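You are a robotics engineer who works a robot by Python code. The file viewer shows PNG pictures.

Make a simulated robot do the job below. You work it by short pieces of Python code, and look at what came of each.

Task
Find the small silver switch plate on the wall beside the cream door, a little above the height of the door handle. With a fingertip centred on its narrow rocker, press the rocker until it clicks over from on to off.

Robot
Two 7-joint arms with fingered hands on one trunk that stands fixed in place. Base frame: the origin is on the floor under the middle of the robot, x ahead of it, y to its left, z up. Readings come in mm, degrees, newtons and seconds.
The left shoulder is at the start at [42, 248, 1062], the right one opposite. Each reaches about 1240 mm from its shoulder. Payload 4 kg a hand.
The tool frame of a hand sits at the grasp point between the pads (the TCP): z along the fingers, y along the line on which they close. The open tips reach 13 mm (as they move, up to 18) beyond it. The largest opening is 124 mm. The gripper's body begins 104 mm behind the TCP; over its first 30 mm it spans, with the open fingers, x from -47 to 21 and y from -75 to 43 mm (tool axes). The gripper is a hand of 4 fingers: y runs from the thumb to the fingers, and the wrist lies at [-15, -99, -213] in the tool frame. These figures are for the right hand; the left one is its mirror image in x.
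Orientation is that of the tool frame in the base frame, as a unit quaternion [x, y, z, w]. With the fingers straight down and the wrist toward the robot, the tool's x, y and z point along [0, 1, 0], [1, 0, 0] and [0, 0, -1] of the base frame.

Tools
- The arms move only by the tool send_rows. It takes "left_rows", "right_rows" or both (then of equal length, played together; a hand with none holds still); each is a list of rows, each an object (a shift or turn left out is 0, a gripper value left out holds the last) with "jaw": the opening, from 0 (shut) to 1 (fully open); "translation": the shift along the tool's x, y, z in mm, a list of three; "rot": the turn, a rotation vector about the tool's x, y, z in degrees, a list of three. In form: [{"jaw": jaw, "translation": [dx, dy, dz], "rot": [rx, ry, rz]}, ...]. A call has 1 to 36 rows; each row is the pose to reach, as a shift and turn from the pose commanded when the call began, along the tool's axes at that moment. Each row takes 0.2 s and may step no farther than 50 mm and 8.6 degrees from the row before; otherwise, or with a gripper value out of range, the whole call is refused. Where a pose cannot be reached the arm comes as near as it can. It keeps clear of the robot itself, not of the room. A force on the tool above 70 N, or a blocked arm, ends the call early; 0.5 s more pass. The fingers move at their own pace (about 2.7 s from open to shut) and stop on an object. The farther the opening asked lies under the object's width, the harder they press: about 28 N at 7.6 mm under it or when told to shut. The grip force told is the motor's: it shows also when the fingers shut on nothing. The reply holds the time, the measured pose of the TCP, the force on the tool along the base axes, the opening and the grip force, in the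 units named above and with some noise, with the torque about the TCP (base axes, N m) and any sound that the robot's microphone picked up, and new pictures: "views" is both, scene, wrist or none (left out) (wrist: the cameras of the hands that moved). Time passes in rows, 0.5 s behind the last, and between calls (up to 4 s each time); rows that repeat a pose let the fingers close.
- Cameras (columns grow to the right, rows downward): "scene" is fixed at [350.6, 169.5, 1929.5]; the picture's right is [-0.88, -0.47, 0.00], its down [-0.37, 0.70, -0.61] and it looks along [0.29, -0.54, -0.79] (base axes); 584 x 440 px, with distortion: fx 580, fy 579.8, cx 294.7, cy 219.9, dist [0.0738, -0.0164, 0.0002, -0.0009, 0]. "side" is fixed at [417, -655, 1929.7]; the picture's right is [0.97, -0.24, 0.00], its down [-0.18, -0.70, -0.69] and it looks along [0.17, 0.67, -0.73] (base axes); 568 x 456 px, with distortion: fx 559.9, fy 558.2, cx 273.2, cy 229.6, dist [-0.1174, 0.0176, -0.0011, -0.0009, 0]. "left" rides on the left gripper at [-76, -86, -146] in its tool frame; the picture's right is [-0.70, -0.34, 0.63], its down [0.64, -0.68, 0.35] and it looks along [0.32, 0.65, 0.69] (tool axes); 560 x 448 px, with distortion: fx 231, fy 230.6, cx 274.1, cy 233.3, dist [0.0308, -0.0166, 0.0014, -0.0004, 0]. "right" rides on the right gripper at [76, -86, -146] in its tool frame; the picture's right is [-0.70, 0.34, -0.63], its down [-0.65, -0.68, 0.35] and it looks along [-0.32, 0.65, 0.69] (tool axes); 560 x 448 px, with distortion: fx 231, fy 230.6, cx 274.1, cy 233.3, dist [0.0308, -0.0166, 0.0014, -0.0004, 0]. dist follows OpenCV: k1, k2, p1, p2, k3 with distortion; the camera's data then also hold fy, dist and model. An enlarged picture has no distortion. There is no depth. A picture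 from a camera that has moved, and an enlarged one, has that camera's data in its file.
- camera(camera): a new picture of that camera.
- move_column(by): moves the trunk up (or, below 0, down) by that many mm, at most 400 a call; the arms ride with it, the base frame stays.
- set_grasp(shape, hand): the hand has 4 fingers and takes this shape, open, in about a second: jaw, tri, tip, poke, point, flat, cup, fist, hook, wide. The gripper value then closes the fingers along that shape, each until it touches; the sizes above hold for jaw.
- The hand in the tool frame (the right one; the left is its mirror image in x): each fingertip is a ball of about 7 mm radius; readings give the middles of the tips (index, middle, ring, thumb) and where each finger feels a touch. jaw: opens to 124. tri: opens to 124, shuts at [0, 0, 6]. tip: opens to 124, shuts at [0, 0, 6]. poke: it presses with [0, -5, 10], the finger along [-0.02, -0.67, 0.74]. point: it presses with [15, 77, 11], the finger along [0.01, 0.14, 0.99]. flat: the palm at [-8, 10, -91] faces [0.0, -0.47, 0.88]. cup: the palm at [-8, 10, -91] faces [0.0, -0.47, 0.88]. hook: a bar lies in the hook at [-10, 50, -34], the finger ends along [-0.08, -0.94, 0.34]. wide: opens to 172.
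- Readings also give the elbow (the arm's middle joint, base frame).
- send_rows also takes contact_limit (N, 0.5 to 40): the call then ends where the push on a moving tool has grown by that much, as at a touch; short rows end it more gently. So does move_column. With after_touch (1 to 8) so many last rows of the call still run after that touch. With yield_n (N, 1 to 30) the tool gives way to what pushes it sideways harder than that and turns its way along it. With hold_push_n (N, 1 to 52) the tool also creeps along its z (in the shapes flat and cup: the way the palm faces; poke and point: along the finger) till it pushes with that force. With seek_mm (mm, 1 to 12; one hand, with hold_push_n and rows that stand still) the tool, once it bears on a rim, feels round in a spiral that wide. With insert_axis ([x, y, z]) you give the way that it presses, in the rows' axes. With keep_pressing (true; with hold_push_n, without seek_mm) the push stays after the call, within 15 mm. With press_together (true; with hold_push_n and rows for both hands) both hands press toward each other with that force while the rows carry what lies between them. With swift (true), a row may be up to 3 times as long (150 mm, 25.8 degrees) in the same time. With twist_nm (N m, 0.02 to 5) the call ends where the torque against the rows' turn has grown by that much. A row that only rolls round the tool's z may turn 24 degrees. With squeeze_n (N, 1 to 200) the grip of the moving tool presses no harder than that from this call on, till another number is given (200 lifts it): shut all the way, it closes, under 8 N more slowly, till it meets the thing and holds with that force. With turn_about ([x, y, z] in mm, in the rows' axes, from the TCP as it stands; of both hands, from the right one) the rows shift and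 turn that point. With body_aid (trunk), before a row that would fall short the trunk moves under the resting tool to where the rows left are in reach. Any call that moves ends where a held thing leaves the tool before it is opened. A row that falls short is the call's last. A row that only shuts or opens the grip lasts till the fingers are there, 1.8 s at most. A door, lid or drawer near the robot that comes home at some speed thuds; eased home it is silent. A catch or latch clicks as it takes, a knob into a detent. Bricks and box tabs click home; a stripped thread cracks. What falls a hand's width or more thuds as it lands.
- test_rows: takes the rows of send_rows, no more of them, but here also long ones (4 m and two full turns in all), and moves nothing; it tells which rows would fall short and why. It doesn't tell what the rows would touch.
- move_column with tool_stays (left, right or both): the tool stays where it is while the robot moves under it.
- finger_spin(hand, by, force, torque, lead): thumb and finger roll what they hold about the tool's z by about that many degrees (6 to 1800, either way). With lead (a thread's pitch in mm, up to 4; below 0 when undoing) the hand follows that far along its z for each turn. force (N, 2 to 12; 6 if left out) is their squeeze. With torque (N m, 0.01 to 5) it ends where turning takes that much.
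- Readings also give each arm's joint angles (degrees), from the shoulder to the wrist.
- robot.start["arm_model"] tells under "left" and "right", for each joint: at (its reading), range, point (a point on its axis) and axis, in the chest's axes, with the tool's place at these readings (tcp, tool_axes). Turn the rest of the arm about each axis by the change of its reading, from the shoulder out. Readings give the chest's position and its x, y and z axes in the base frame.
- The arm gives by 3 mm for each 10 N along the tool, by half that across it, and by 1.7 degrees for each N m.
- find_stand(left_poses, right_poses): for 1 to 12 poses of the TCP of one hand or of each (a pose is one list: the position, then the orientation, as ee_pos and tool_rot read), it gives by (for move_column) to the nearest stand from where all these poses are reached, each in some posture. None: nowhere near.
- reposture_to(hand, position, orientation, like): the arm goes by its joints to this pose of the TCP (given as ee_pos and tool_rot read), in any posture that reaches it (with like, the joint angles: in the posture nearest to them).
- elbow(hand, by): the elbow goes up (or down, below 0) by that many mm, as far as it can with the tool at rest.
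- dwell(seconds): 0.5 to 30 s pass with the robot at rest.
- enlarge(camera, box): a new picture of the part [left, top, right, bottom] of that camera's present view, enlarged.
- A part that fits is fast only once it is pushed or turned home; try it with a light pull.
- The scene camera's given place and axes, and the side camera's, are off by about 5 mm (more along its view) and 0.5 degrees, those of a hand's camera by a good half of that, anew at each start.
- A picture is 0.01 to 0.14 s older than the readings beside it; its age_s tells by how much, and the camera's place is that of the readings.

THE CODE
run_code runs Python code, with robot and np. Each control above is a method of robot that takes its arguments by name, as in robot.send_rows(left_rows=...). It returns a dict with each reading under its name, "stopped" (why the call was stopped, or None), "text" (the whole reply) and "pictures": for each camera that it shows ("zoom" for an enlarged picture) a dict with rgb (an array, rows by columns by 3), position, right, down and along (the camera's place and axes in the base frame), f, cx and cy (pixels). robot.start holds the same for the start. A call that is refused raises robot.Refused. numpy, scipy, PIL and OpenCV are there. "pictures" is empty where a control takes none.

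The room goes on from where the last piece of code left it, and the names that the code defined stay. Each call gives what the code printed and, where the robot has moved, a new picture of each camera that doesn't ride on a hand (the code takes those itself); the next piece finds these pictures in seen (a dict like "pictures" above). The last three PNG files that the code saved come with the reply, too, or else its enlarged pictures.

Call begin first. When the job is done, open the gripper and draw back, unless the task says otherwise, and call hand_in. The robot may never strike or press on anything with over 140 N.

Request:
begin()

```text
The code runs in /workdir/runs/start0.
t: 0.0
left_ee_pos: [627.3, 84.9, 1349.5]
left_tool_rot: [0.706, 0.708, -0.001, 0.0]
left_wrist_force: [-0.1, -0.2, 0.3]
left_ft_torque: [0.0, 0.02, -0.01]
left_width: 123.8
left_grip_force: 0.0
left_shape: jaw
left_fingertips: [[-7.3, 68.9, 5.0], [8.5, 68.5, 5.2], [26.0, 69.6, 0.5], [-0.1, -69.3, 1.9]]
left_joint angles: [122.9, 29.4, -59.0, 97.9, 81.1, -115.4, 63.4]
left_elbow: [462.4, 476.1, 1271.9]
right_ee_pos: [534.4, -542.6, 1300.7]
right_tool_rot: [0.707, 0.707, 0.0, -0.002]
right_wrist_force: [0.3, 0.0, -1.0]
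right_ft_torque: [-0.02, -0.02, 0.02]
right_width: 123.8
right_grip_force: 0.1
right_shape: jaw
right_fingertips: [[7.5, 69.0, 4.3], [-9.0, 68.9, 4.7], [-26.3, 69.9, 0.0], [-0.1, -69.3, 1.2]]
right_joint angles: [106.3, 70.1, -37.7, 104.1, 85.8, -115.6, 28.4]
right_elbow: [235.5, -728.6, 1118.0]
trunk travel left (down, up): [-225.0, 253.0]
chest position: [6.5, -3.3, 1065.9]
chest axes: [[0.9875, 0.0008, -0.1576], [-0.0004, 1.0, 0.0026], [0.1576, -0.0025, 0.9875]]
at 0 s; pictures: scene, side
```

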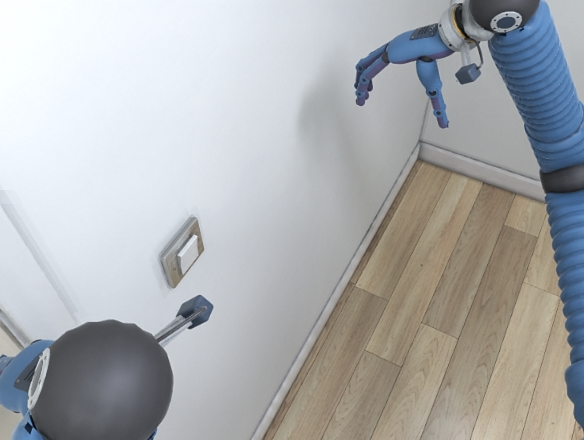

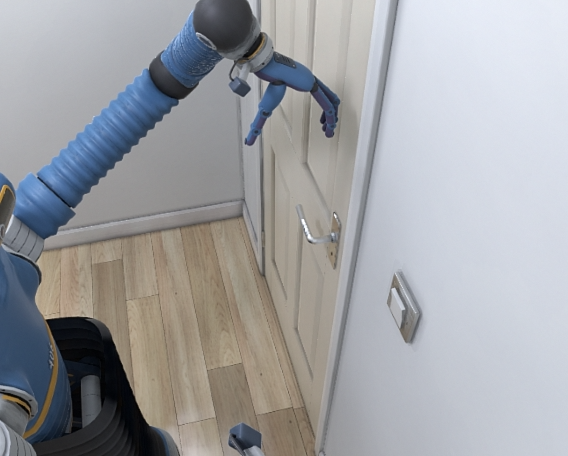

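```python
from PIL import Image
import cv2
print(robot.start.keys())
for k,v in robot.start['pictures'].items():
    print(k, {a:b for a,b in v.items() if a!='rgb'})
a=robot.enlarge(camera='scene', box=[135,205,230,300])
b=robot.enlarge(camera='side', box=[355,260,450,355])
za=a['pictures']['zoom']; zb=b['pictures']['zoom']
for z in (za,zb): print({a:b for a,b in z.items() if a!='rgb'}, z['rgb'].shape)
Image.fromarray(za['rgb']).save('za.png');Image.fromarray(zb['rgb']).save('zb.png')
l=robot.camera(camera='left')['pictures']['left']; r=robot.camera(camera='right')['pictures']['right']
Image.fromarray(np.hstack([l['rgb'],r['rgb']])).save('lr.png')
print(robot.start['arm_model'])
```

```text
dict_keys(['stopped', 'text', 't', 'left_ee_pos', 'left_tool_rot', 'left_wrist_force', 'left_ft_torque', 'left_width', 'left_grip_force', 'left_shape', 'left_fingertips', 'left_joint angles', 'left_elbow', 'right_ee_pos', 'right_tool_rot', 'right_wrist_force', 'right_ft_torque', 'right_width', 'right_grip_force', 'right_shape', 'right_fingertips', 'right_joint angles', 'right_elbow', 'trunk travel left (down, up)', 'chest position', 'chest axes', 'pictures', 'arm_model'])
scene {'position': array([ 350.6,  169.5, 1929.5]), 'right': array([-0.8849, -0.4658,  0.    ]), 'down': array([-0.3679,  0.6989, -0.6133]), 'along': array([ 0.2857, -0.5427, -0.7898]), 'f': 580.0, 'cx': 294.7, 'cy': 219.9, 'fy': 579.8, 'dist': array([ 0.0738, -0.0164,  0.0002, -0.0009,  0.    ]), 'model': 'radial', 'age_s': 0.049}
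right {'position': array([ 448. , -466.7, 1450.1]), 'right': array([ 0.3374, -0.6965,  0.6333]), 'down': array([-0.6819, -0.6446, -0.3457]), 'along': array([ 0.6489, -0.3152, -0.6925]), 'f': 231.0, 'cx': 274.1, 'cy': 233.3, 'fy': 230.6, 'dist': array([ 0.0308, -0.0166,  0.0014, -0.0004,  0.    ]), 'model': 'radial', 'age_s': 0.021}
left {'position': array([ 541.3,    9.4, 1495.6]), 'right': array([-0.3361, -0.6962, -0.6344]), 'down': array([-0.6818,  0.6445, -0.346 ]), 'along': array([ 0.6497,  0.3163, -0.6912]), 'f': 231.0, 'cx': 274.1, 'cy': 233.3, 'fy': 230.6, 'dist': array([ 0.0308, -0.0166,  0.0014, -0.0004,  0.    ]), 'model': 'radial', 'age_s': 0.041}
side {'position': array([ 417. , -655. , 1929.7]), 'right': array([ 0.97  , -0.2431,  0.    ]), 'down': array([-0.1764, -0.704 , -0.6879]), 'along': array([ 0.1672,  0.6673, -0.7258]), 'f': 559.9, 'cx': 273.2, 'cy': 229.6, 'fy': 558.2, 'dist': array([-0.1174,  0.0176, -0.0011, -0.0009,  0.    ]), 'model': 'radial', 'age_s': 0.03}
{'position': array([ 350.6,  169.5, 1929.5]), 'right': array([-0.8849, -0.4658,  0.    ]), 'down': array([-0.3679,  0.6989, -0.6133]), 'along': array([ 0.2857, -0.5427, -0.7898]), 'f': 2708.6, 'cx': 813.1, 'cy': 69.4, 'age_s': 0.049} (443, 584, 3)
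{'position': array([ 417. , -655. , 1929.7]), 'right': array([ 0.97  , -0.2431,  0.    ]), 'down': array([-0.1764, -0.704 , -0.6879]), 'along': array([ 0.1672,  0.6673, -0.7258]), 'f': 2596.7, 'cx': -324.5, 'cy': -142.1, 'age_s': 0.03} (453, 568, 3)
{'left': {'at': [122.91, 29.41, -58.98, 97.86, 81.12, -115.41, 63.45], 'range': [[-66.0, 170.0], [-23.0, 147.0], [-147.0, 147.0], [2.0, 144.0], [-164.0, 164.0], [-115.0, 115.0], [-172.0, 172.0]], 'point': [[34.9, 165.5, 1.0], [34.9, 250.8, 0.8], [148.7, 327.5, 75.0], [416.7, 479.4, 272.3], [438.8, 369.8, 383.8], [428.8, 107.0, 577.1], [468.6, 106.9, 539.1]], 'axis': [[-0.0004, -1.0, 0.0025], [-0.5472, 0.0024, 0.837], [-0.7293, -0.492, -0.4754], [0.6806, -0.4507, -0.5777], [0.0305, 0.8051, -0.5923], [-0.6182, -0.4505, -0.6441], [-0.7225, 0.003, 0.6914]], 'slides': [False, False, False, False, False, False, False], 'tcp': [561.0, 91.1, 382.7], 'tool_axes': [[-0.0005, 1.0, -0.0049], [0.987, 0.0013, 0.1609], [0.1609, -0.0047, -0.987]]}, 'right': {'at': [106.33, 70.1, -37.7, 104.07, 85.8, -115.61, 28.43], 'range': [[-66.0, 170.0], [-23.0, 147.0], [-147.0, 147.0], [2.0, 144.0], [-164.0, 164.0], [-115.0, 115.0], [-172.0, 172.0]], 'point': [[34.7, -160.0, 1.8], [34.7, -245.3, 2.1], [85.5, -392.0, 17.6], [216.0, -726.5, 87.6], [266.7, -691.5, 232.9], [343.8, -550.3, 516.9], [383.6, -550.4, 478.9]], 'axis': [[-0.0004, -1.0, 0.0025], [0.2856, -0.0026, -0.9583], [0.3258, -0.9402, 0.0996], [-0.8877, -0.268, 0.3743], [0.2362, 0.4327, 0.87], [0.329, -0.8781, 0.3474], [0.7223, -0.003, -0.6915]], 'slides': [False, False, False, False, False, False, False], 'tcp': [475.9, -536.1, 322.3], 'tool_axes': [[0.0002, 1.0, -0.004], [0.987, 0.0004, 0.1607], [0.1607, -0.004, -0.987]]}}
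at 0 s; pictures: za.png, zb.png, lr.png
```

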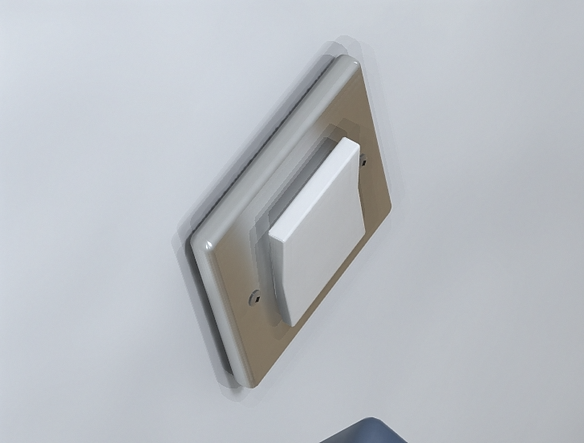

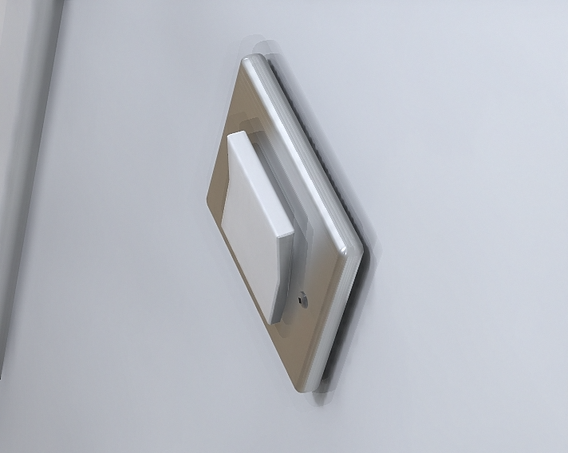

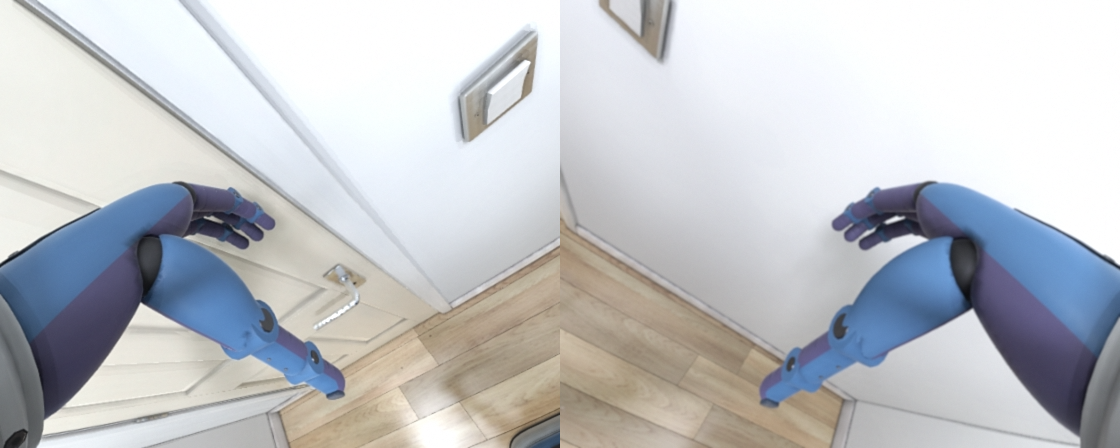

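```python
def ray(c,uv):
    u,v=uv
    if 'dist' in c:
        K=np.array([[c['f'],0,c['cx']],[0,c.get('fy',c['f']),c['cy']],[0,0,1]])
        x,y=cv2.undistortPoints(np.array([[[u,v]]],float),K,np.array(c['dist'],float))[0,0]
    else:
        x,y=(u-c['cx'])/c['f'],(v-c['cy'])/c['f']
    d=x*np.array(c['right'])+y*np.array(c['down'])+np.array(c['along'])
    return np.array(c['position'],float), d/np.linalg.norm(d)
def tri(*obs):
    A=np.zeros((3,3));b=np.zeros(3);rs=[ray(c,uv) for c,uv in obs]
    for o,d in rs:
        M=np.eye(3)-np.outer(d,d);A+=M;b+=M@o
    p=np.linalg.solve(A,b)
    return p,[round(float(np.linalg.norm(np.cross(p-o,d))),1) for o,d in rs]
def proj(c,p):
    q=np.array(p,float)-c['position']; q=np.array([q@c['right'],q@c['down'],q@c['along']])
    K=np.array([[c['f'],0,c['cx']],[0,c.get('fy',c['f']),c['cy']],[0,0,1]])
    return cv2.projectPoints(q[None],np.zeros(3),np.zeros(3),K,np.array(c.get('dist',np.zeros(5)),float))[0][0,0]
np.set_printoptions(precision=1,suppress=True)
pts={'rTL':((283,241),(227,136)),'rTR':((360,145),(279,237)),'rBL':((293,326),(221,226)),'rBR':((365,233),(270,323)),
'pTL':((207,252),(243,58)),'pTR':((358,62),(345,256)),'pBR':((392,208),(300,392)),'pBL':((252,388),(206,200))}
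for k,(u,v) in pts.items(): print(k,*tri((za,u),(zb,v)))
sd=robot.start['pictures']['side']
print('handle',tri((sd,(333,238)),(l,(343,274))))
z=robot.enlarge(camera='left',box=[440,10,560,155])['pictures']['zoom']
Image.fromarray(z['rgb']).save('zl.png'); zl=z
```

```text
rTL [ 726.3 -178.5 1222.6] [3.7, 3.7]
rTR [ 726.5 -221.5 1222.4] [4.2, 4.2]
rBL [ 732.8 -178.6 1168.1] [3.9, 3.9]
rBR [ 732.9 -220.9 1168.4] [4.5, 4.5]
pTL [ 738.2 -157.7 1235.8] [4.1, 4.1]
pTR [ 738.3 -241.8 1235.9] [4.0, 4.0]
pBR [ 737.6 -241.4 1154.3] [4.7, 4.7]
pBL [ 737.5 -158.1 1154.8] [3.9, 3.9]
handle (array([ 749.8,  118.8, 1029.1]), [4.4, 4.4])
at 0 s; pictures: zl.png
```

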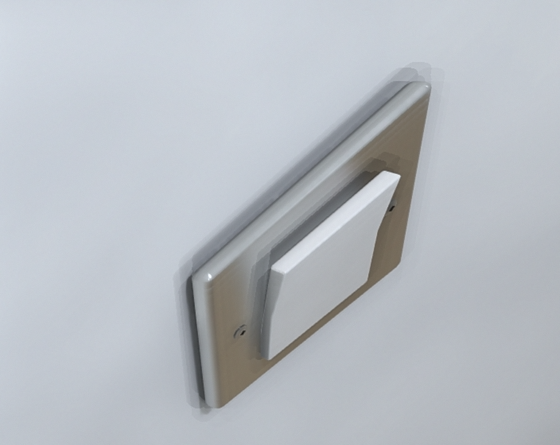

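```python
from scipy.spatial.transform import Rotation as Ro
print(tri((za,(283,241)),(zb,(227,136)),(zl,(285,277))), tri((za,(360,145)),(zb,(279,237)),(zl,(401,177))))
print(tri((za,(283,241)),(zl,(285,277))), tri((zb,(227,136)),(zl,(285,277))))
s=robot.set_grasp(shape='point',hand='right'); print(s['text'])
def Rt(pitch):  # tool z tilted down from +x by pitch
    p=np.radians(pitch)
    z=np.array([np.cos(p),0,-np.sin(p)]); x=np.array([0,1.,0]); y=np.cross(z,x)
    return np.column_stack([x,y,z])
R=Rt(15); tipT=np.array([15,77,11.])
tgt=np.array([626,-200,1212.])
P=tgt-R@tipT; q=Ro.from_matrix(R).as_quat(); print(P,q.tolist())
def rows_to(s,P,R,hand='right',step=40,astep=7):
    P0=np.array(s[hand+'_ee_pos']);R0=Ro.from_quat(s[hand+'_tool_rot']).as_matrix()
    d=R0.T@(P-P0); rv=Ro.from_matrix(R0.T@R).as_rotvec(degrees=True)
    n=int(max(1,np.ceil(np.linalg.norm(d)/step),np.ceil(np.linalg.norm(rv)/astep)))
    return [{'translation':(d*i/n).tolist(),'rot':(rv*i/n).tolist()} for i in range(1,n+1)]
rows=rows_to(s,P,R); print(len(rows))
print(robot.test_rows(right_rows=rows)['text'])
print(robot.find_stand(right_poses=[list(P)+list(q), list(P+[110,0,0])+list(q)])['text'])
r=robot.camera(camera='right')['pictures']['right']; Image.fromarray(r['rgb']).save('r.png')
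```

```text
(array([ 728.4, -176.6, 1220.1]), [5.4, 2.9, 3.3]) (array([ 728.6, -220. , 1220.1]), [5.9, 3.2, 3.3])
(array([ 726.8, -176.5, 1219.9]), [4.2, 4.2]) (array([ 731.6, -174.7, 1218.6]), [0.5, 0.5])
t: 1.6
left_ee_pos: [627.4, 85.0, 1349.6]
left_tool_rot: [0.706, 0.708, 0.0, -0.001]
left_wrist_force: [-0.1, -0.2, 0.0]
left_ft_torque: [0.02, 0.02, -0.01]
left_width: 123.8
left_grip_force: 0.0
left_shape: jaw
left_fingertips: [[-7.3, 68.9, 5.0], [8.5, 68.5, 5.2], [26.0, 69.6, 0.5], [-0.1, -69.3, 1.9]]
left_joint angles: [122.9, 29.4, -59.0, 97.8, 81.1, -115.5, 63.4]
left_elbow: [462.4, 476.1, 1271.9]
right_ee_pos: [533.1, -543.7, 1301.5]
right_tool_rot: [0.707, 0.707, 0.0, -0.002]
right_wrist_force: [-0.3, 0.2, 0.4]
right_ft_torque: [-0.04, 0.0, -0.04]
right_width: 0.0
right_grip_force: 0.0
right_shape: point
right_fingertips: [[15.0, 77.4, 3.8], [-9.1, -11.2, -66.5], [-24.3, -14.0, -71.3], [21.7, 51.3, -31.7]]
right_joint angles: [106.3, 70.1, -37.7, 104.1, 85.9, -115.6, 28.5]
right_elbow: [235.5, -728.6, 1118.0]
trunk travel left (down, up): [-225.0, 253.0]
chest position: [6.4, -3.3, 1065.9]
chest axes: [[0.9875, 0.0004, -0.1575], [0.0, 1.0, 0.0026], [0.1575, -0.0025, 0.9875]]
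[ 595.4 -215.  1140.5] [0.5609855267969309, 0.5609855267969309, 0.4304593345768794, 0.4304593345768794]
11
right hand would fall short: row 8, 9, 10, 11 (row 8: joint 4 at its end (1 is at the shoulder); short by 32.0 mm and 6.0 degrees; the last pose is in reach with the trunk moved by 200.0 mm; with body_aid the robot looks for a place from which the rows are in reach)
right fingertips at the last pose, as now bent (base frame): [[619.0, -198.0, 1216.0], [527.0, -222.0, 1148.0], [522.0, -237.0, 1147.0], [578.0, -191.0, 1199.0]]
by: 200.0
at 2 s; pictures: scene, side, r.png
```

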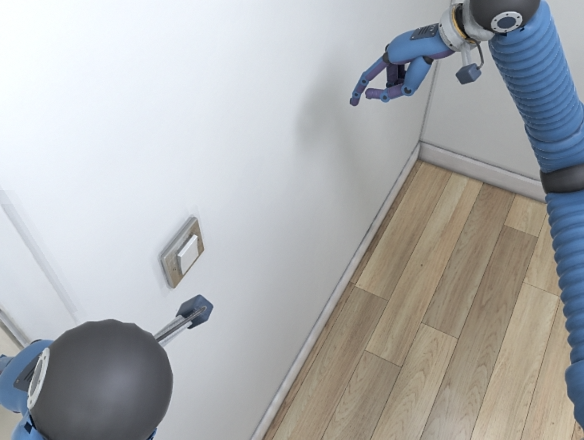

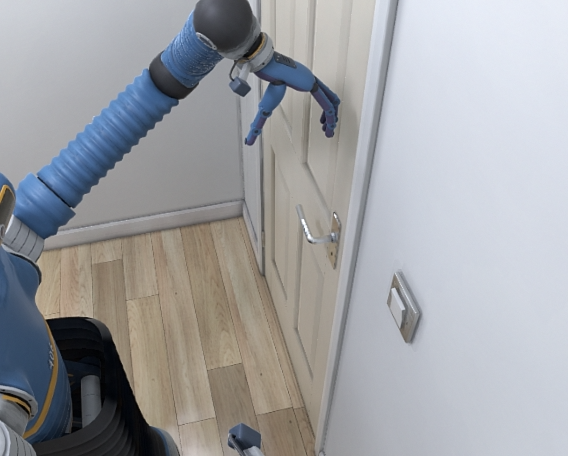

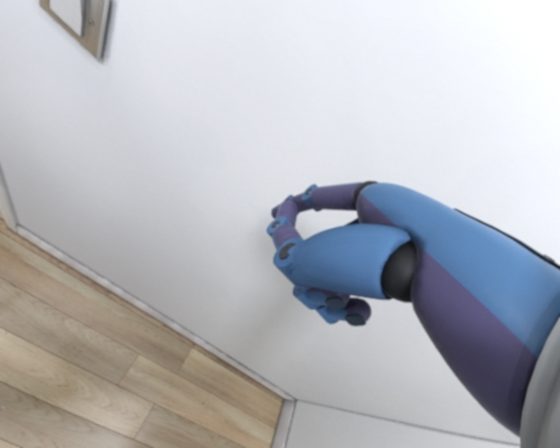

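```python
fd=np.array([0.01,0.14,0.99]);fd/=np.linalg.norm(fd)
def Rr(pitch,roll,yaw=0):
    return Ro.from_euler('z',yaw,degrees=True).as_matrix()@Ro.from_euler('x',roll,degrees=True).as_matrix()@Rt(pitch)
for pitch,roll,yaw in [(8,0,0),(3,0,0),(8,30,0),(8,-30,0),(8,0,15),(8,-30,10),(8,60,0),(8,-60,0)]:
    R=Rr(pitch,roll,yaw)
    P=np.array([660,-199,1210.])-R@tipT
    rows=rows_to(s,P,R)
    R0=Ro.from_quat(s['right_tool_rot']).as_matrix()
    last=rows[-1]
    for k in (1,2): rows.append({'translation':(np.array(last['translation'])+R0.T@np.array([40.*k,0,0])).tolist(),'rot':last['rot']})
    print(pitch,roll,yaw,len(rows),'wrist',P+R@[-15,-99,-213],robot.test_rows(right_rows=rows)['text'])
```

```text
8 0 0 14 wrist [ 413.7 -229.  1066.9] right hand would fall short: row 9, 10, 11, 12, 13 (row 9: joint 4 at its end (1 is at the shoulder); short by 29.0 mm and 6.0 degrees; another posture of the arm reaches the last pose; with body_aid the robot looks for a place from which the rows are in reach)
right fingertips at the last pose, as now bent (base frame): [[733.0, -197.0, 1214.0], [650.0, -221.0, 1134.0], [645.0, -236.0, 1133.0], [694.0, -190.0, 1192.0]]
3 0 0 15 wrist [ 427.1 -229.  1046. ] right hand would fall short: row 9, 10, 11, 12, 13, 14 (row 9: joint 4 at its end (1 is at the shoulder); short by 14.0 mm and 3.0 degrees; another posture of the arm reaches the last pose; with body_aid the robot looks for a place from which the rows are in reach)
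right fingertips at the last pose, as now bent (base frame): [[733.0, -197.0, 1213.0], [657.0, -221.0, 1127.0], [652.0, -236.0, 1125.0], [696.0, -190.0, 1188.0]]
8 30 0 15 wrist [ 413.7 -153.4 1071.1] right hand would fall short: row 9, 10, 11, 12, 13, 14 (row 9: joint 4 at its end (1 is at the shoulder); short by 18.0 mm and 4.0 degrees; another posture of the arm reaches the last pose; with body_aid the robot looks for a place from which the rows are in reach)
right fingertips at the last pose, as now bent (base frame): [[733.0, -198.0, 1214.0], [650.0, -179.0, 1133.0], [645.0, -192.0, 1124.0], [694.0, -181.0, 1198.0]]
8 -30 0 15 wrist [ 413.7 -296.5 1101.1] right hand would fall short: row 11, 12, 13 (row 11: joint 4 at its end (1 is at the shoulder); short by 26.0 mm and 7.0 degrees; another posture of the arm reaches the last pose; with body_aid the robot looks for a place from which the rows are in reach)
right fingertips at the last pose, as now bent (base frame): [[733.0, -196.0, 1214.0], [650.0, -257.0, 1157.0], [645.0, -270.0, 1163.0], [694.0, -201.0, 1191.0]]
8 0 15 14 wrist [ 429.8 -291.7 1066.9] right hand would fall short: row 10, 11 (row 10: joint 4 at its end (1 is at the shoulder); short by 9.0 mm and 2.0 degrees; another posture of the arm reaches the last pose; with body_aid the robot looks for a place from which the rows are in reach)
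right fingertips at the last pose, as now bent (base frame): [[733.0, -199.0, 1214.0], [659.0, -244.0, 1135.0], [658.0, -260.0, 1133.0], [694.0, -202.0, 1192.0]]
8 -30 10 15 wrist [ 434.4 -337.8 1101.1] every row is in reach
right fingertips at the last pose, as now bent (base frame): [[733.0, -197.0, 1214.0], [662.0, -271.0, 1157.0], [659.0, -286.0, 1163.0], [696.0, -209.0, 1191.0]]
8 60 0 17 wrist [ 413.7  -90.1 1112.5] right hand would fall short: row 11, 12, 13, 14, 15 (row 11: joint 4 at its end (1 is at the shoulder); short by 19.0 mm and 5.0 degrees; another posture of the arm reaches the last pose; with body_aid the robot looks for a place from which the rows are in reach)
right fingertips at the last pose, as now bent (base frame): [[733.0, -199.0, 1213.0], [650.0, -142.0, 1152.0], [645.0, -149.0, 1138.0], [694.0, -176.0, 1208.0]]
8 -60 0 17 wrist [ 413.7 -337.9 1164.4] every row is in reach
right fingertips at the last pose, as now bent (base frame): [[733.0, -195.0, 1213.0], [650.0, -276.0, 1194.0], [645.0, -285.0, 1206.0], [694.0, -211.0, 1196.0]]
at 2 s; pictures: scene, side
```

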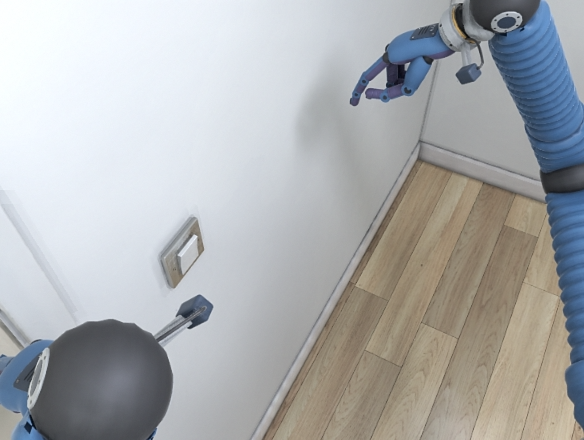

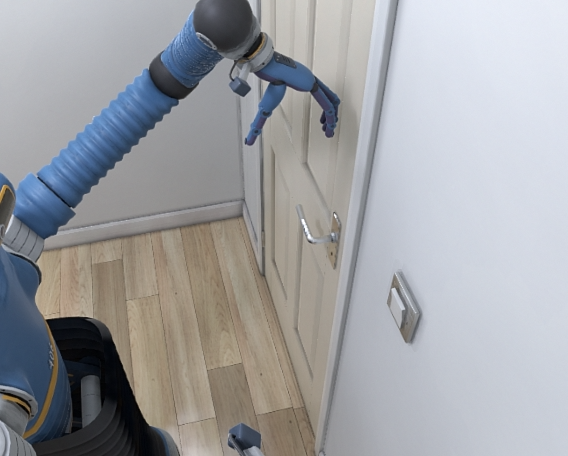

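```python
R=Rr(8,-50,6)
P=np.array([660,-199,1210.])-R@tipT
rows=rows_to(s,P,R,step=25,astep=5)
t=robot.test_rows(right_rows=rows)['text']; print(len(rows),t)
P0=np.array(s['right_ee_pos']);R0=Ro.from_quat(s['right_tool_rot']).as_matrix()
print(max((P0+R0@r_['translation']+R0@Ro.from_rotvec(r_['rot'],degrees=True).as_matrix()@tipT)[0] for r_ in rows))
def tipc(s): return np.array(s['right_ee_pos'])+Ro.from_quat(s['right_tool_rot']).as_matrix()@np.array(s['right_fingertips'][0])
if 'every row' in t:
    s=robot.send_rows(right_rows=rows+[rows[-1]]*2); print(s['text']); print('tip',tipc(s))
    l=robot.camera(camera='left')['pictures']['left']; r=robot.camera(camera='right')['pictures']['right']
    Image.fromarray(np.hstack([l['rgb'],r['rgb']])).save('lr.png')
```

```text
20 every row is in reach
right fingertips at the last pose, as now bent (base frame): [[653.0, -196.0, 1213.0], [578.0, -281.0, 1180.0], [574.0, -292.0, 1191.0], [616.0, -212.0, 1193.0]]
660.0000000000001
t: 7.0
left_ee_pos: [627.3, 84.7, 1349.5]
left_tool_rot: [0.706, 0.708, 0.0, -0.001]
left_wrist_force: [0.6, 0.7, 0.2]
left_mean force: [-0.01, -0.07, -0.05]
left_ft_torque: [0.01, -0.02, -0.02]
left_width: 123.8
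left_grip_force: 0.0
left_shape: jaw
left_fingertips: [[-7.3, 68.9, 5.0], [8.5, 68.5, 5.2], [26.0, 69.6, 0.5], [-0.1, -69.3, 1.9]]
left_joint angles: [123.5, 29.1, -58.9, 97.4, 81.2, -115.7, 63.3]
left_elbow: [463.6, 474.2, 1270.4]
right_ee_pos: [645.7, -265.2, 1175.9]
right_tool_rot: [0.251, 0.694, 0.225, 0.637]
right_wrist_force: [0.3, -0.1, 0.2]
right_mean force: [0.09, 0.13, -0.1]
right_ft_torque: [0.04, 0.01, -0.01]
right_width: 0.0
right_grip_force: 0.0
right_shape: point
right_fingertips: [[13.9, 76.9, 4.9], [-8.8, -10.9, -70.0], [-24.3, -12.8, -75.6], [20.2, 48.1, -30.4]]
right_joint angles: [70.1, 75.5, -44.1, 141.1, 1.1, -33.6, 33.4]
right_elbow: [192.1, -744.5, 1008.7]
right joints allow a turn about the tool's z of: [190.0, -250.0]
trunk travel left (down, up): [-225.0, 253.0]
chest position: [7.5, -2.2, 1062.1]
chest axes: [[0.9868, 0.0003, -0.1619], [0.0, 1.0, 0.0019], [0.1619, -0.0019, 0.9868]]
tip [ 654.4 -197.  1213.3]
at 7 s; pictures: scene, side, lr.png
```

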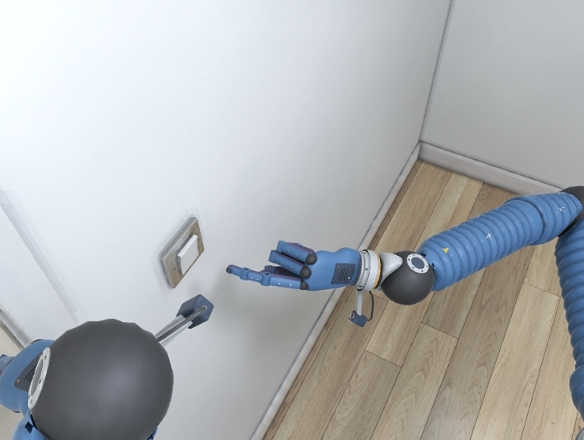

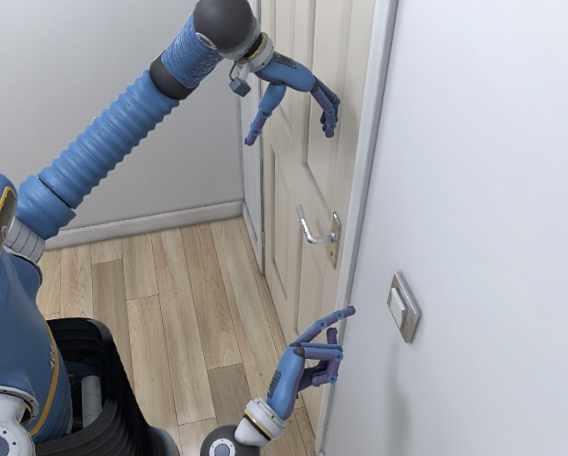

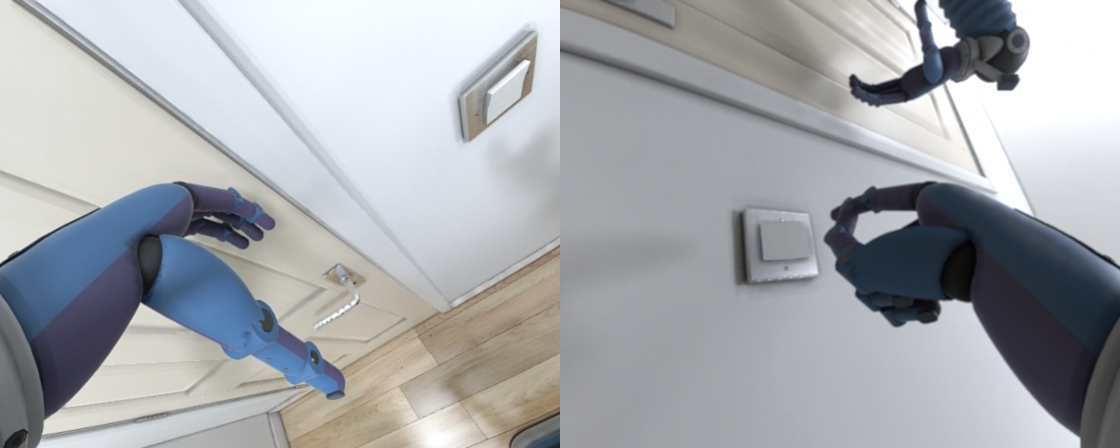

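```python
z1=robot.enlarge(camera='scene', box=[150,205,270,300])['pictures']['zoom']
z2=robot.enlarge(camera='side', box=[320,260,440,355])['pictures']['zoom']
z3=robot.enlarge(camera='right', box=[165,180,300,295])['pictures']['zoom']
T=tipc(s)
for n,z in (('z1',z1),('z2',z2),('z3',z3)):
    im=z['rgb'].copy(); uv=proj(z,T); print(n,uv, z['f']*7/np.linalg.norm(T-z['position']))
    cv2.circle(im,(int(round(uv[0])),int(round(uv[1]))),2,(255,0,0),-1)
    Image.fromarray(im).save(n+'.png')
```

```text
z1 [373.3 296. ] 22.02966104293969
z2 [138.9 243.9] 20.495236689546452
z3 [444.  135.5] 27.209193060419402
at 7 s; pictures: z1.png, z2.png, z3.png
```

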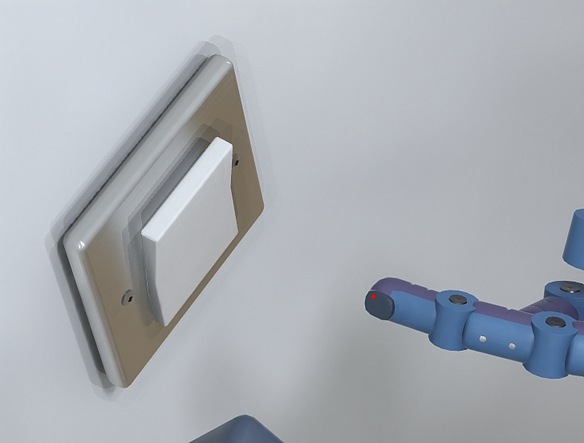

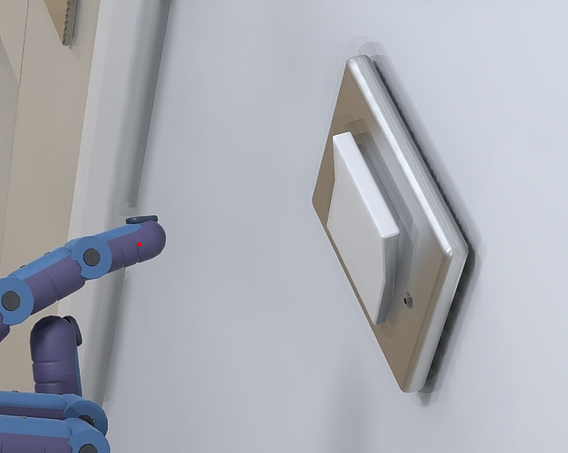

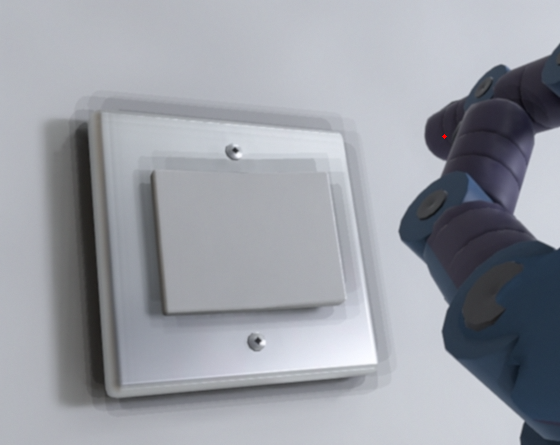

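```python
o1=np.array([386,298])-proj(z1,T);o2=np.array([145,240])-proj(z2,T);o3=np.array([451,134])-proj(z3,T)
C={'TL':((157,241),(333,137),(329,173)),'TR':((233,145),(384,238),(345,302)),'BL':((166,326),(327,226),(154,171)),'BR':((238,233),(376,323),(167,313))}
cor={}
for k,(a,b,c) in C.items():
    cor[k],e=tri((z1,a-o1),(z2,b-o2),(z3,c-o3))
    print(k,cor[k],e,tri((z1,a-o1),(z2,b-o2)),tri((z1,a),(z2,b),(z3,c)))
```

```text
TL [ 728.  -177.7 1220.4] [1.0, 1.0, 0.4] (array([ 727.5, -177.6, 1221.2]), [0.9, 0.9]) (array([ 726.4, -178.4, 1222. ]), [3.9, 4.0, 0.5])
TR [ 728.5 -220.9 1219.6] [1.3, 1.4, 0.8] (array([ 727.8, -220.6, 1220.7]), [1.2, 1.2]) (array([ 726.9, -221.5, 1221.2]), [4.3, 4.2, 0.5])
BL [ 734.9 -177.5 1165.2] [1.0, 1.2, 0.6] (array([ 734.2, -177.5, 1166.6]), [0.9, 0.9]) (array([ 733.3, -178.2, 1166.8]), [4.1, 4.2, 0.7])
BR [ 735.2 -220.4 1165.3] [1.5, 1.7, 0.9] (array([ 734.5, -220. , 1166.6]), [1.4, 1.4]) (array([ 733.6, -221. , 1166.9]), [4.7, 4.7, 0.6])
at 7 s; pictures: none, as the robot has not moved
```

```python
def mv(s,d,n,hold=2,**k):
    R0=Ro.from_quat(s['right_tool_rot']).as_matrix(); dt=R0.T@np.array(d,float)
    rows=[{'translation':(dt*i/n).tolist()} for i in range(1,n+1)]
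    return robot.send_rows(right_rows=rows+[rows[-1]]*hold,**k)
def brief(s):
    print('\n'.join(x for x in s['text'].split('\n') if not x.startswith(('left_','chest','trunk')))); print('stopped',s['stopped'],'tip',tipc(s))
def look(s):
    zs=[robot.enlarge(camera='scene', box=[140,205,245,300])['pictures']['zoom'],robot.enlarge(camera='side', box=[345,260,445,355])['pictures']['zoom'],robot.enlarge(camera='left', box=[440,15,560,150])['pictures']['zoom']]
    for i,z in enumerate(zs): Image.fromarray(z['rgb']).save(f'z{i+1}.png')
    return zs
s=mv(s,np.array([712,-199.2,1208])-tipc(s),8,contact_limit=3); brief(s); zs=look(s)
```

```text
t: 9.9
right_ee_pos: [703.3, -267.6, 1170.1]
right_tool_rot: [0.251, 0.694, 0.225, 0.637]
right_wrist_force: [0.1, 0.5, -0.3]
right_mean force: [0.08, -0.36, -0.27]
right_ft_torque: [0.03, -0.01, 0.0]
right_width: 0.0
right_grip_force: 0.1
right_shape: point
right_fingertips: [[13.9, 76.9, 4.9], [-8.8, -10.9, -70.0], [-24.3, -12.8, -75.6], [20.2, 48.1, -30.4]]
right_joint angles: [70.6, 70.5, -45.7, 134.3, 1.0, -30.5, 29.8]
right_elbow: [227.6, -729.8, 986.8]
right joints allow a turn about the tool's z of: [200.0, -250.0]
stopped None tip [ 712.  -199.4 1207.5]
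at 10 s; pictures: scene, side, z1.png, z2.png, z3.png
```

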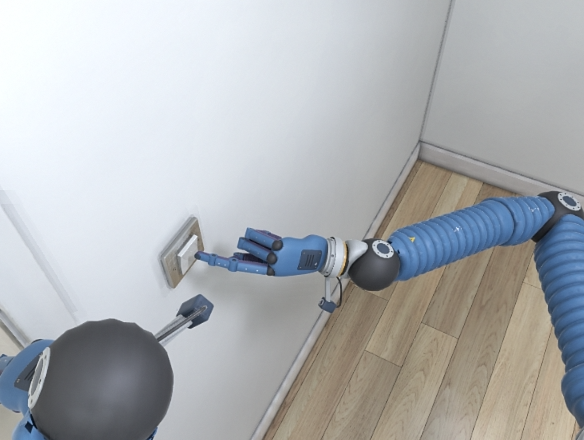

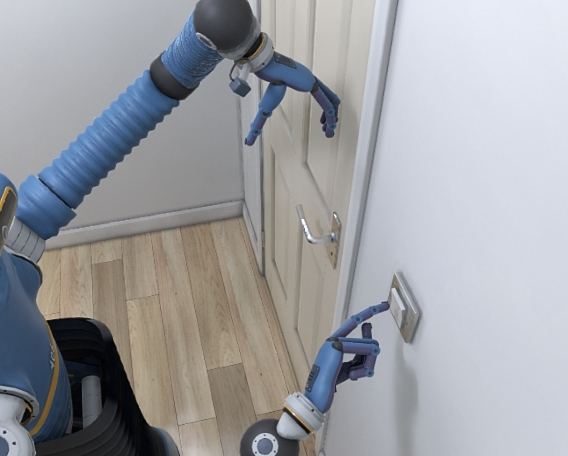

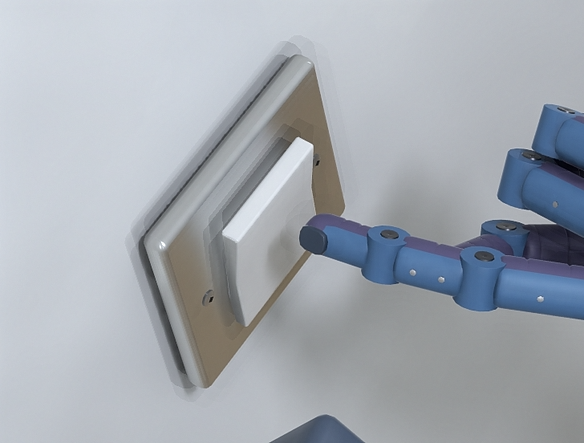

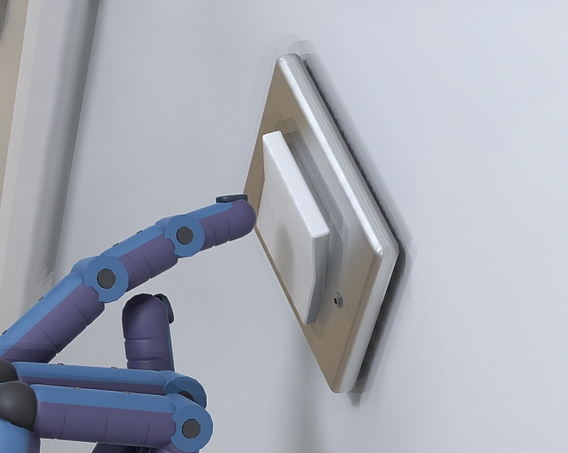

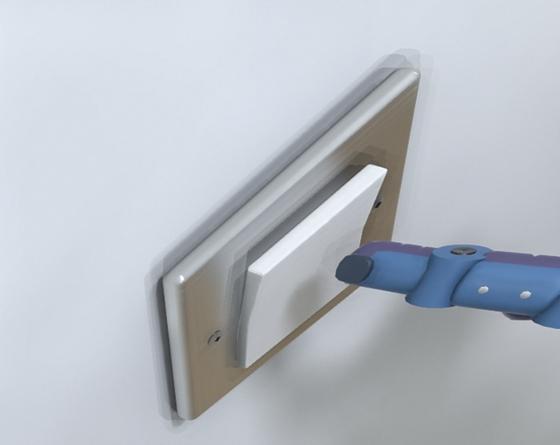

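```python
print(tri((zs[0],(321,236)),(zs[1],(236,220))), tri((zs[0],(237,241)),(zs[1],(263,137))), tri((zs[0],(314,145)),(zs[1],(314,238))))
s=mv(s,[20,0,0.5],20,contact_limit=6); brief(s); zs=look(s)
```

```text
(array([ 710.6, -199.7, 1208.4]), [3.5, 3.5]) (array([ 726.5, -178.7, 1222.3]), [3.8, 3.8]) (array([ 726.4, -221.6, 1222.2]), [4.2, 4.2])
t: 14.9
right_ee_pos: [721.0, -267.1, 1170.3]
right_tool_rot: [0.245, 0.693, 0.234, 0.637]
right_wrist_force: [-2.2, -1.6, 0.0]
right_mean force: [-4.98, -1.36, 0.19]
right_ft_torque: [0.03, -0.07, 0.15]
right_width: 0.0
right_grip_force: 0.1
right_shape: point
right_fingertips: [[15.0, 76.3, 4.1], [-8.8, -10.9, -70.0], [-24.3, -12.8, -75.6], [20.2, 48.1, -30.4]]
right_touch: [[15.1, 76.7, 10.1], -, -, -]
right_joint angles: [69.4, 69.0, -45.6, 131.7, -0.7, -27.8, 30.1]
right_elbow: [238.7, -724.6, 982.9]
right joints allow a turn about the tool's z of: [200.0, -250.0]
heard: click
stopped in row 22 (right hand): the force on the tool changed by as much as was asked; the commanded pose now lies on the row's line, as far along as the tool got
stopped stopped in row 22 (right hand): the force on the tool changed by as much as was asked; the commanded pose now lies on the row's line, as far along as the tool got tip [ 727.2 -198.7 1207. ]
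at 15 s; pictures: scene, side, z1.png, z2.png, z3.png
```

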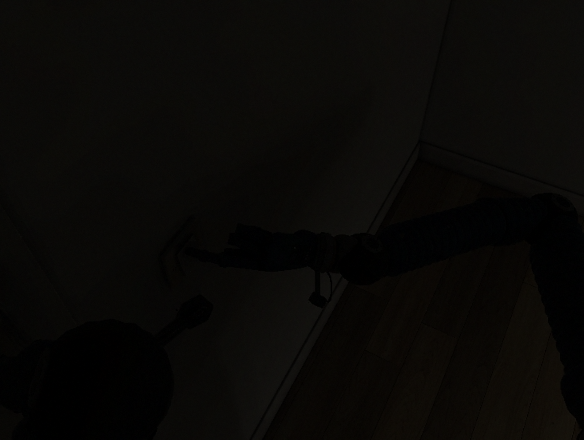

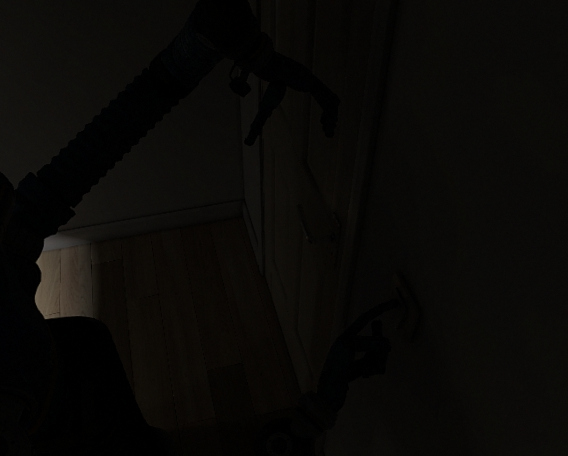

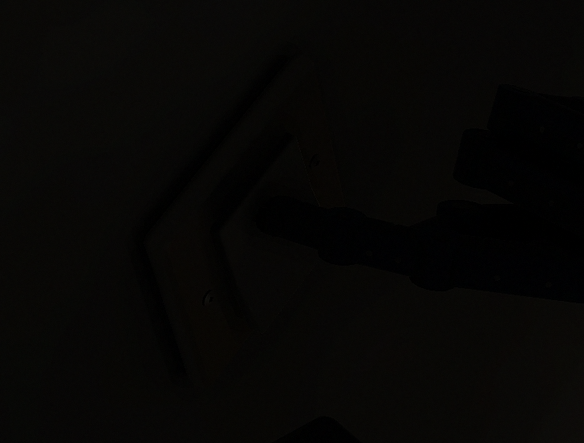

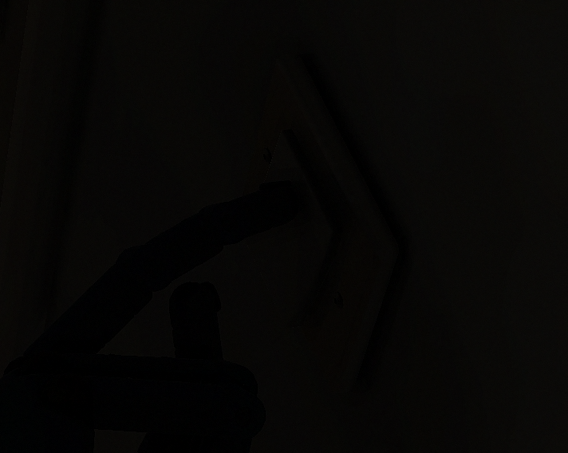

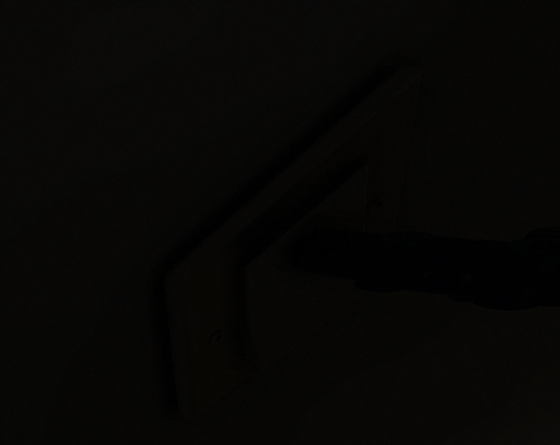

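```python
s=mv(s,[-70,0,0],7); brief(s)
Ps=np.array(robot.start['right_ee_pos']);Rs=Ro.from_quat(robot.start['right_tool_rot']).as_matrix()
rows=rows_to(s,Ps,Rs,step=25,astep=5)
t=robot.test_rows(right_rows=rows)['text']; print(t)
if 'every row' in t:
    s=robot.send_rows(right_rows=rows+[rows[-1]]*2); brief(s)
    s=robot.set_grasp(shape='jaw',hand='right')
s=robot.dwell(seconds=3); brief(s)
zs=look(s)
for i,z in enumerate(zs):
    im=cv2.GaussianBlur(z['rgb'].astype(np.float32),(0,0),1.5); im=np.clip(im/np.percentile(im,99.5)*230,0,255).astype(np.uint8)
    Image.fromarray(im).save(f'z{i+1}.png')
```

```text
t: 16.9
right_ee_pos: [650.2, -266.9, 1169.8]
right_tool_rot: [0.247, 0.693, 0.231, 0.637]
right_wrist_force: [0.7, 0.8, 0.2]
right_mean force: [0.03, 0.3, -0.16]
right_ft_torque: [-0.02, 0.02, -0.04]
right_width: 116.1
right_grip_force: 0.1
right_shape: point
right_fingertips: [[15.0, 76.3, 4.1], [-8.8, -10.9, -70.0], [-24.3, -12.8, -75.6], [20.2, 48.1, -30.4]]
right_joint angles: [65.5, 74.8, -41.4, 140.4, -1.3, -32.0, 33.9]
right_elbow: [189.9, -744.7, 997.3]
right joints allow a turn about the tool's z of: [190.0, -250.0]
stopped None tip [ 656.9 -198.5 1206.4]
every row is in reach
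right fingertips at the last pose, as now bent (base frame): [[612.0, -528.0, 1297.0], [524.0, -552.0, 1371.0], [522.0, -567.0, 1377.0], [583.0, -523.0, 1331.0]]
t: 21.7
right_ee_pos: [536.3, -543.2, 1302.4]
right_tool_rot: [0.708, 0.706, 0.0, -0.001]
right_wrist_force: [-0.5, 0.4, -0.7]
right_mean force: [0.04, -0.23, 0.06]
right_ft_torque: [0.05, 0.0, -0.01]
right_width: 116.1
right_grip_force: 0.1
right_shape: point
right_fingertips: [[15.0, 76.3, 4.1], [-8.8, -10.9, -70.0], [-24.3, -12.8, -75.6], [20.2, 48.1, -30.4]]
right_joint angles: [110.7, 71.4, -43.8, 103.7, 87.2, -113.4, 28.6]
right_elbow: [220.5, -734.6, 1125.2]
right joints allow a turn about the tool's z of: [50.0, -90.0]
stopped None tip [ 612.6 -528.4 1298.2]
t: 25.7
right_ee_pos: [536.7, -543.8, 1302.4]
right_tool_rot: [0.708, 0.706, 0.0, -0.002]
right_wrist_force: [-0.1, 0.2, 0.0]
right_mean force: [0.09, -0.17, 0.13]
right_ft_torque: [-0.03, 0.0, 0.0]
right_width: 117.3
right_grip_force: 0.0
right_shape: jaw
right_fingertips: [[8.1, 69.4, 4.6], [-8.9, 69.0, 4.7], [-24.6, 69.9, -0.6], [-0.4, -69.3, 1.5]]
right_joint angles: [110.7, 71.4, -43.8, 103.7, 87.2, -113.4, 28.6]
right_elbow: [220.5, -734.6, 1125.2]
stopped None tip [ 606.1 -535.9 1297.6]
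at 26 s; pictures: scene, side, z1.png, z2.png, z3.png
```

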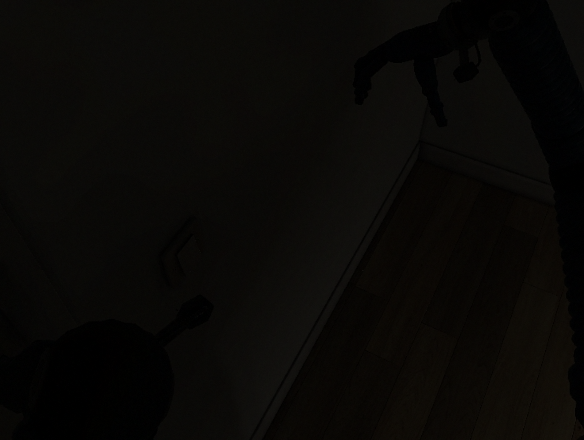

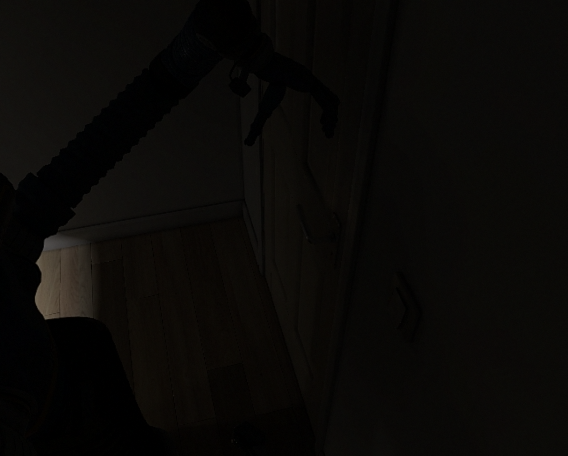

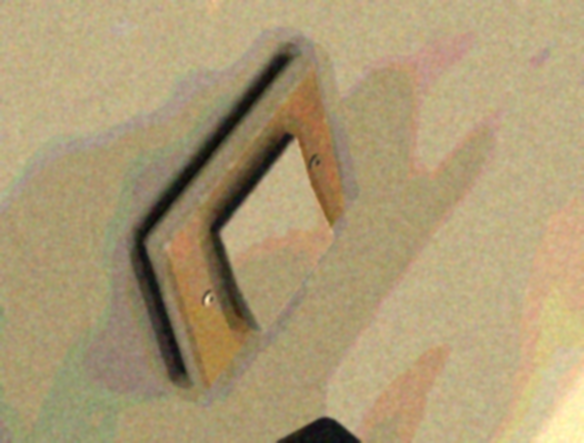

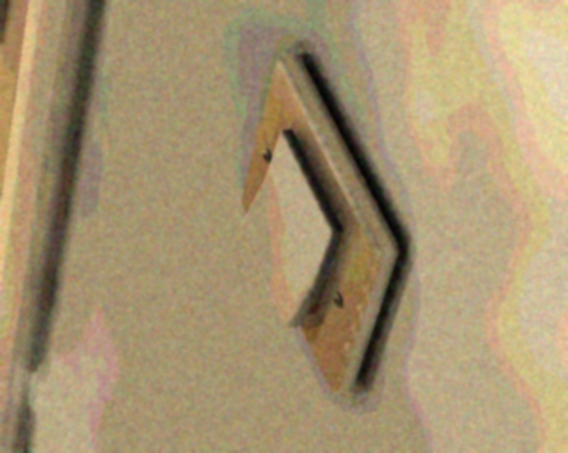

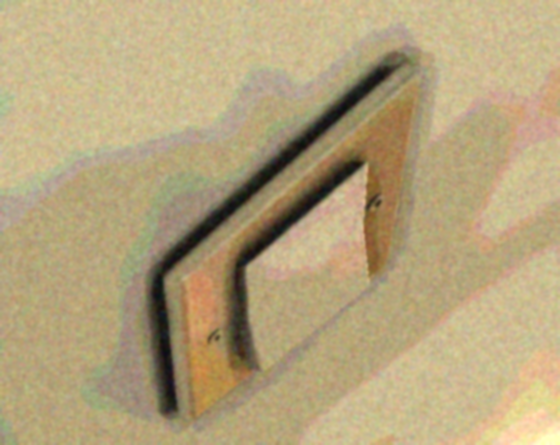

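Request:
hand_in()

```text
Handed in.
```

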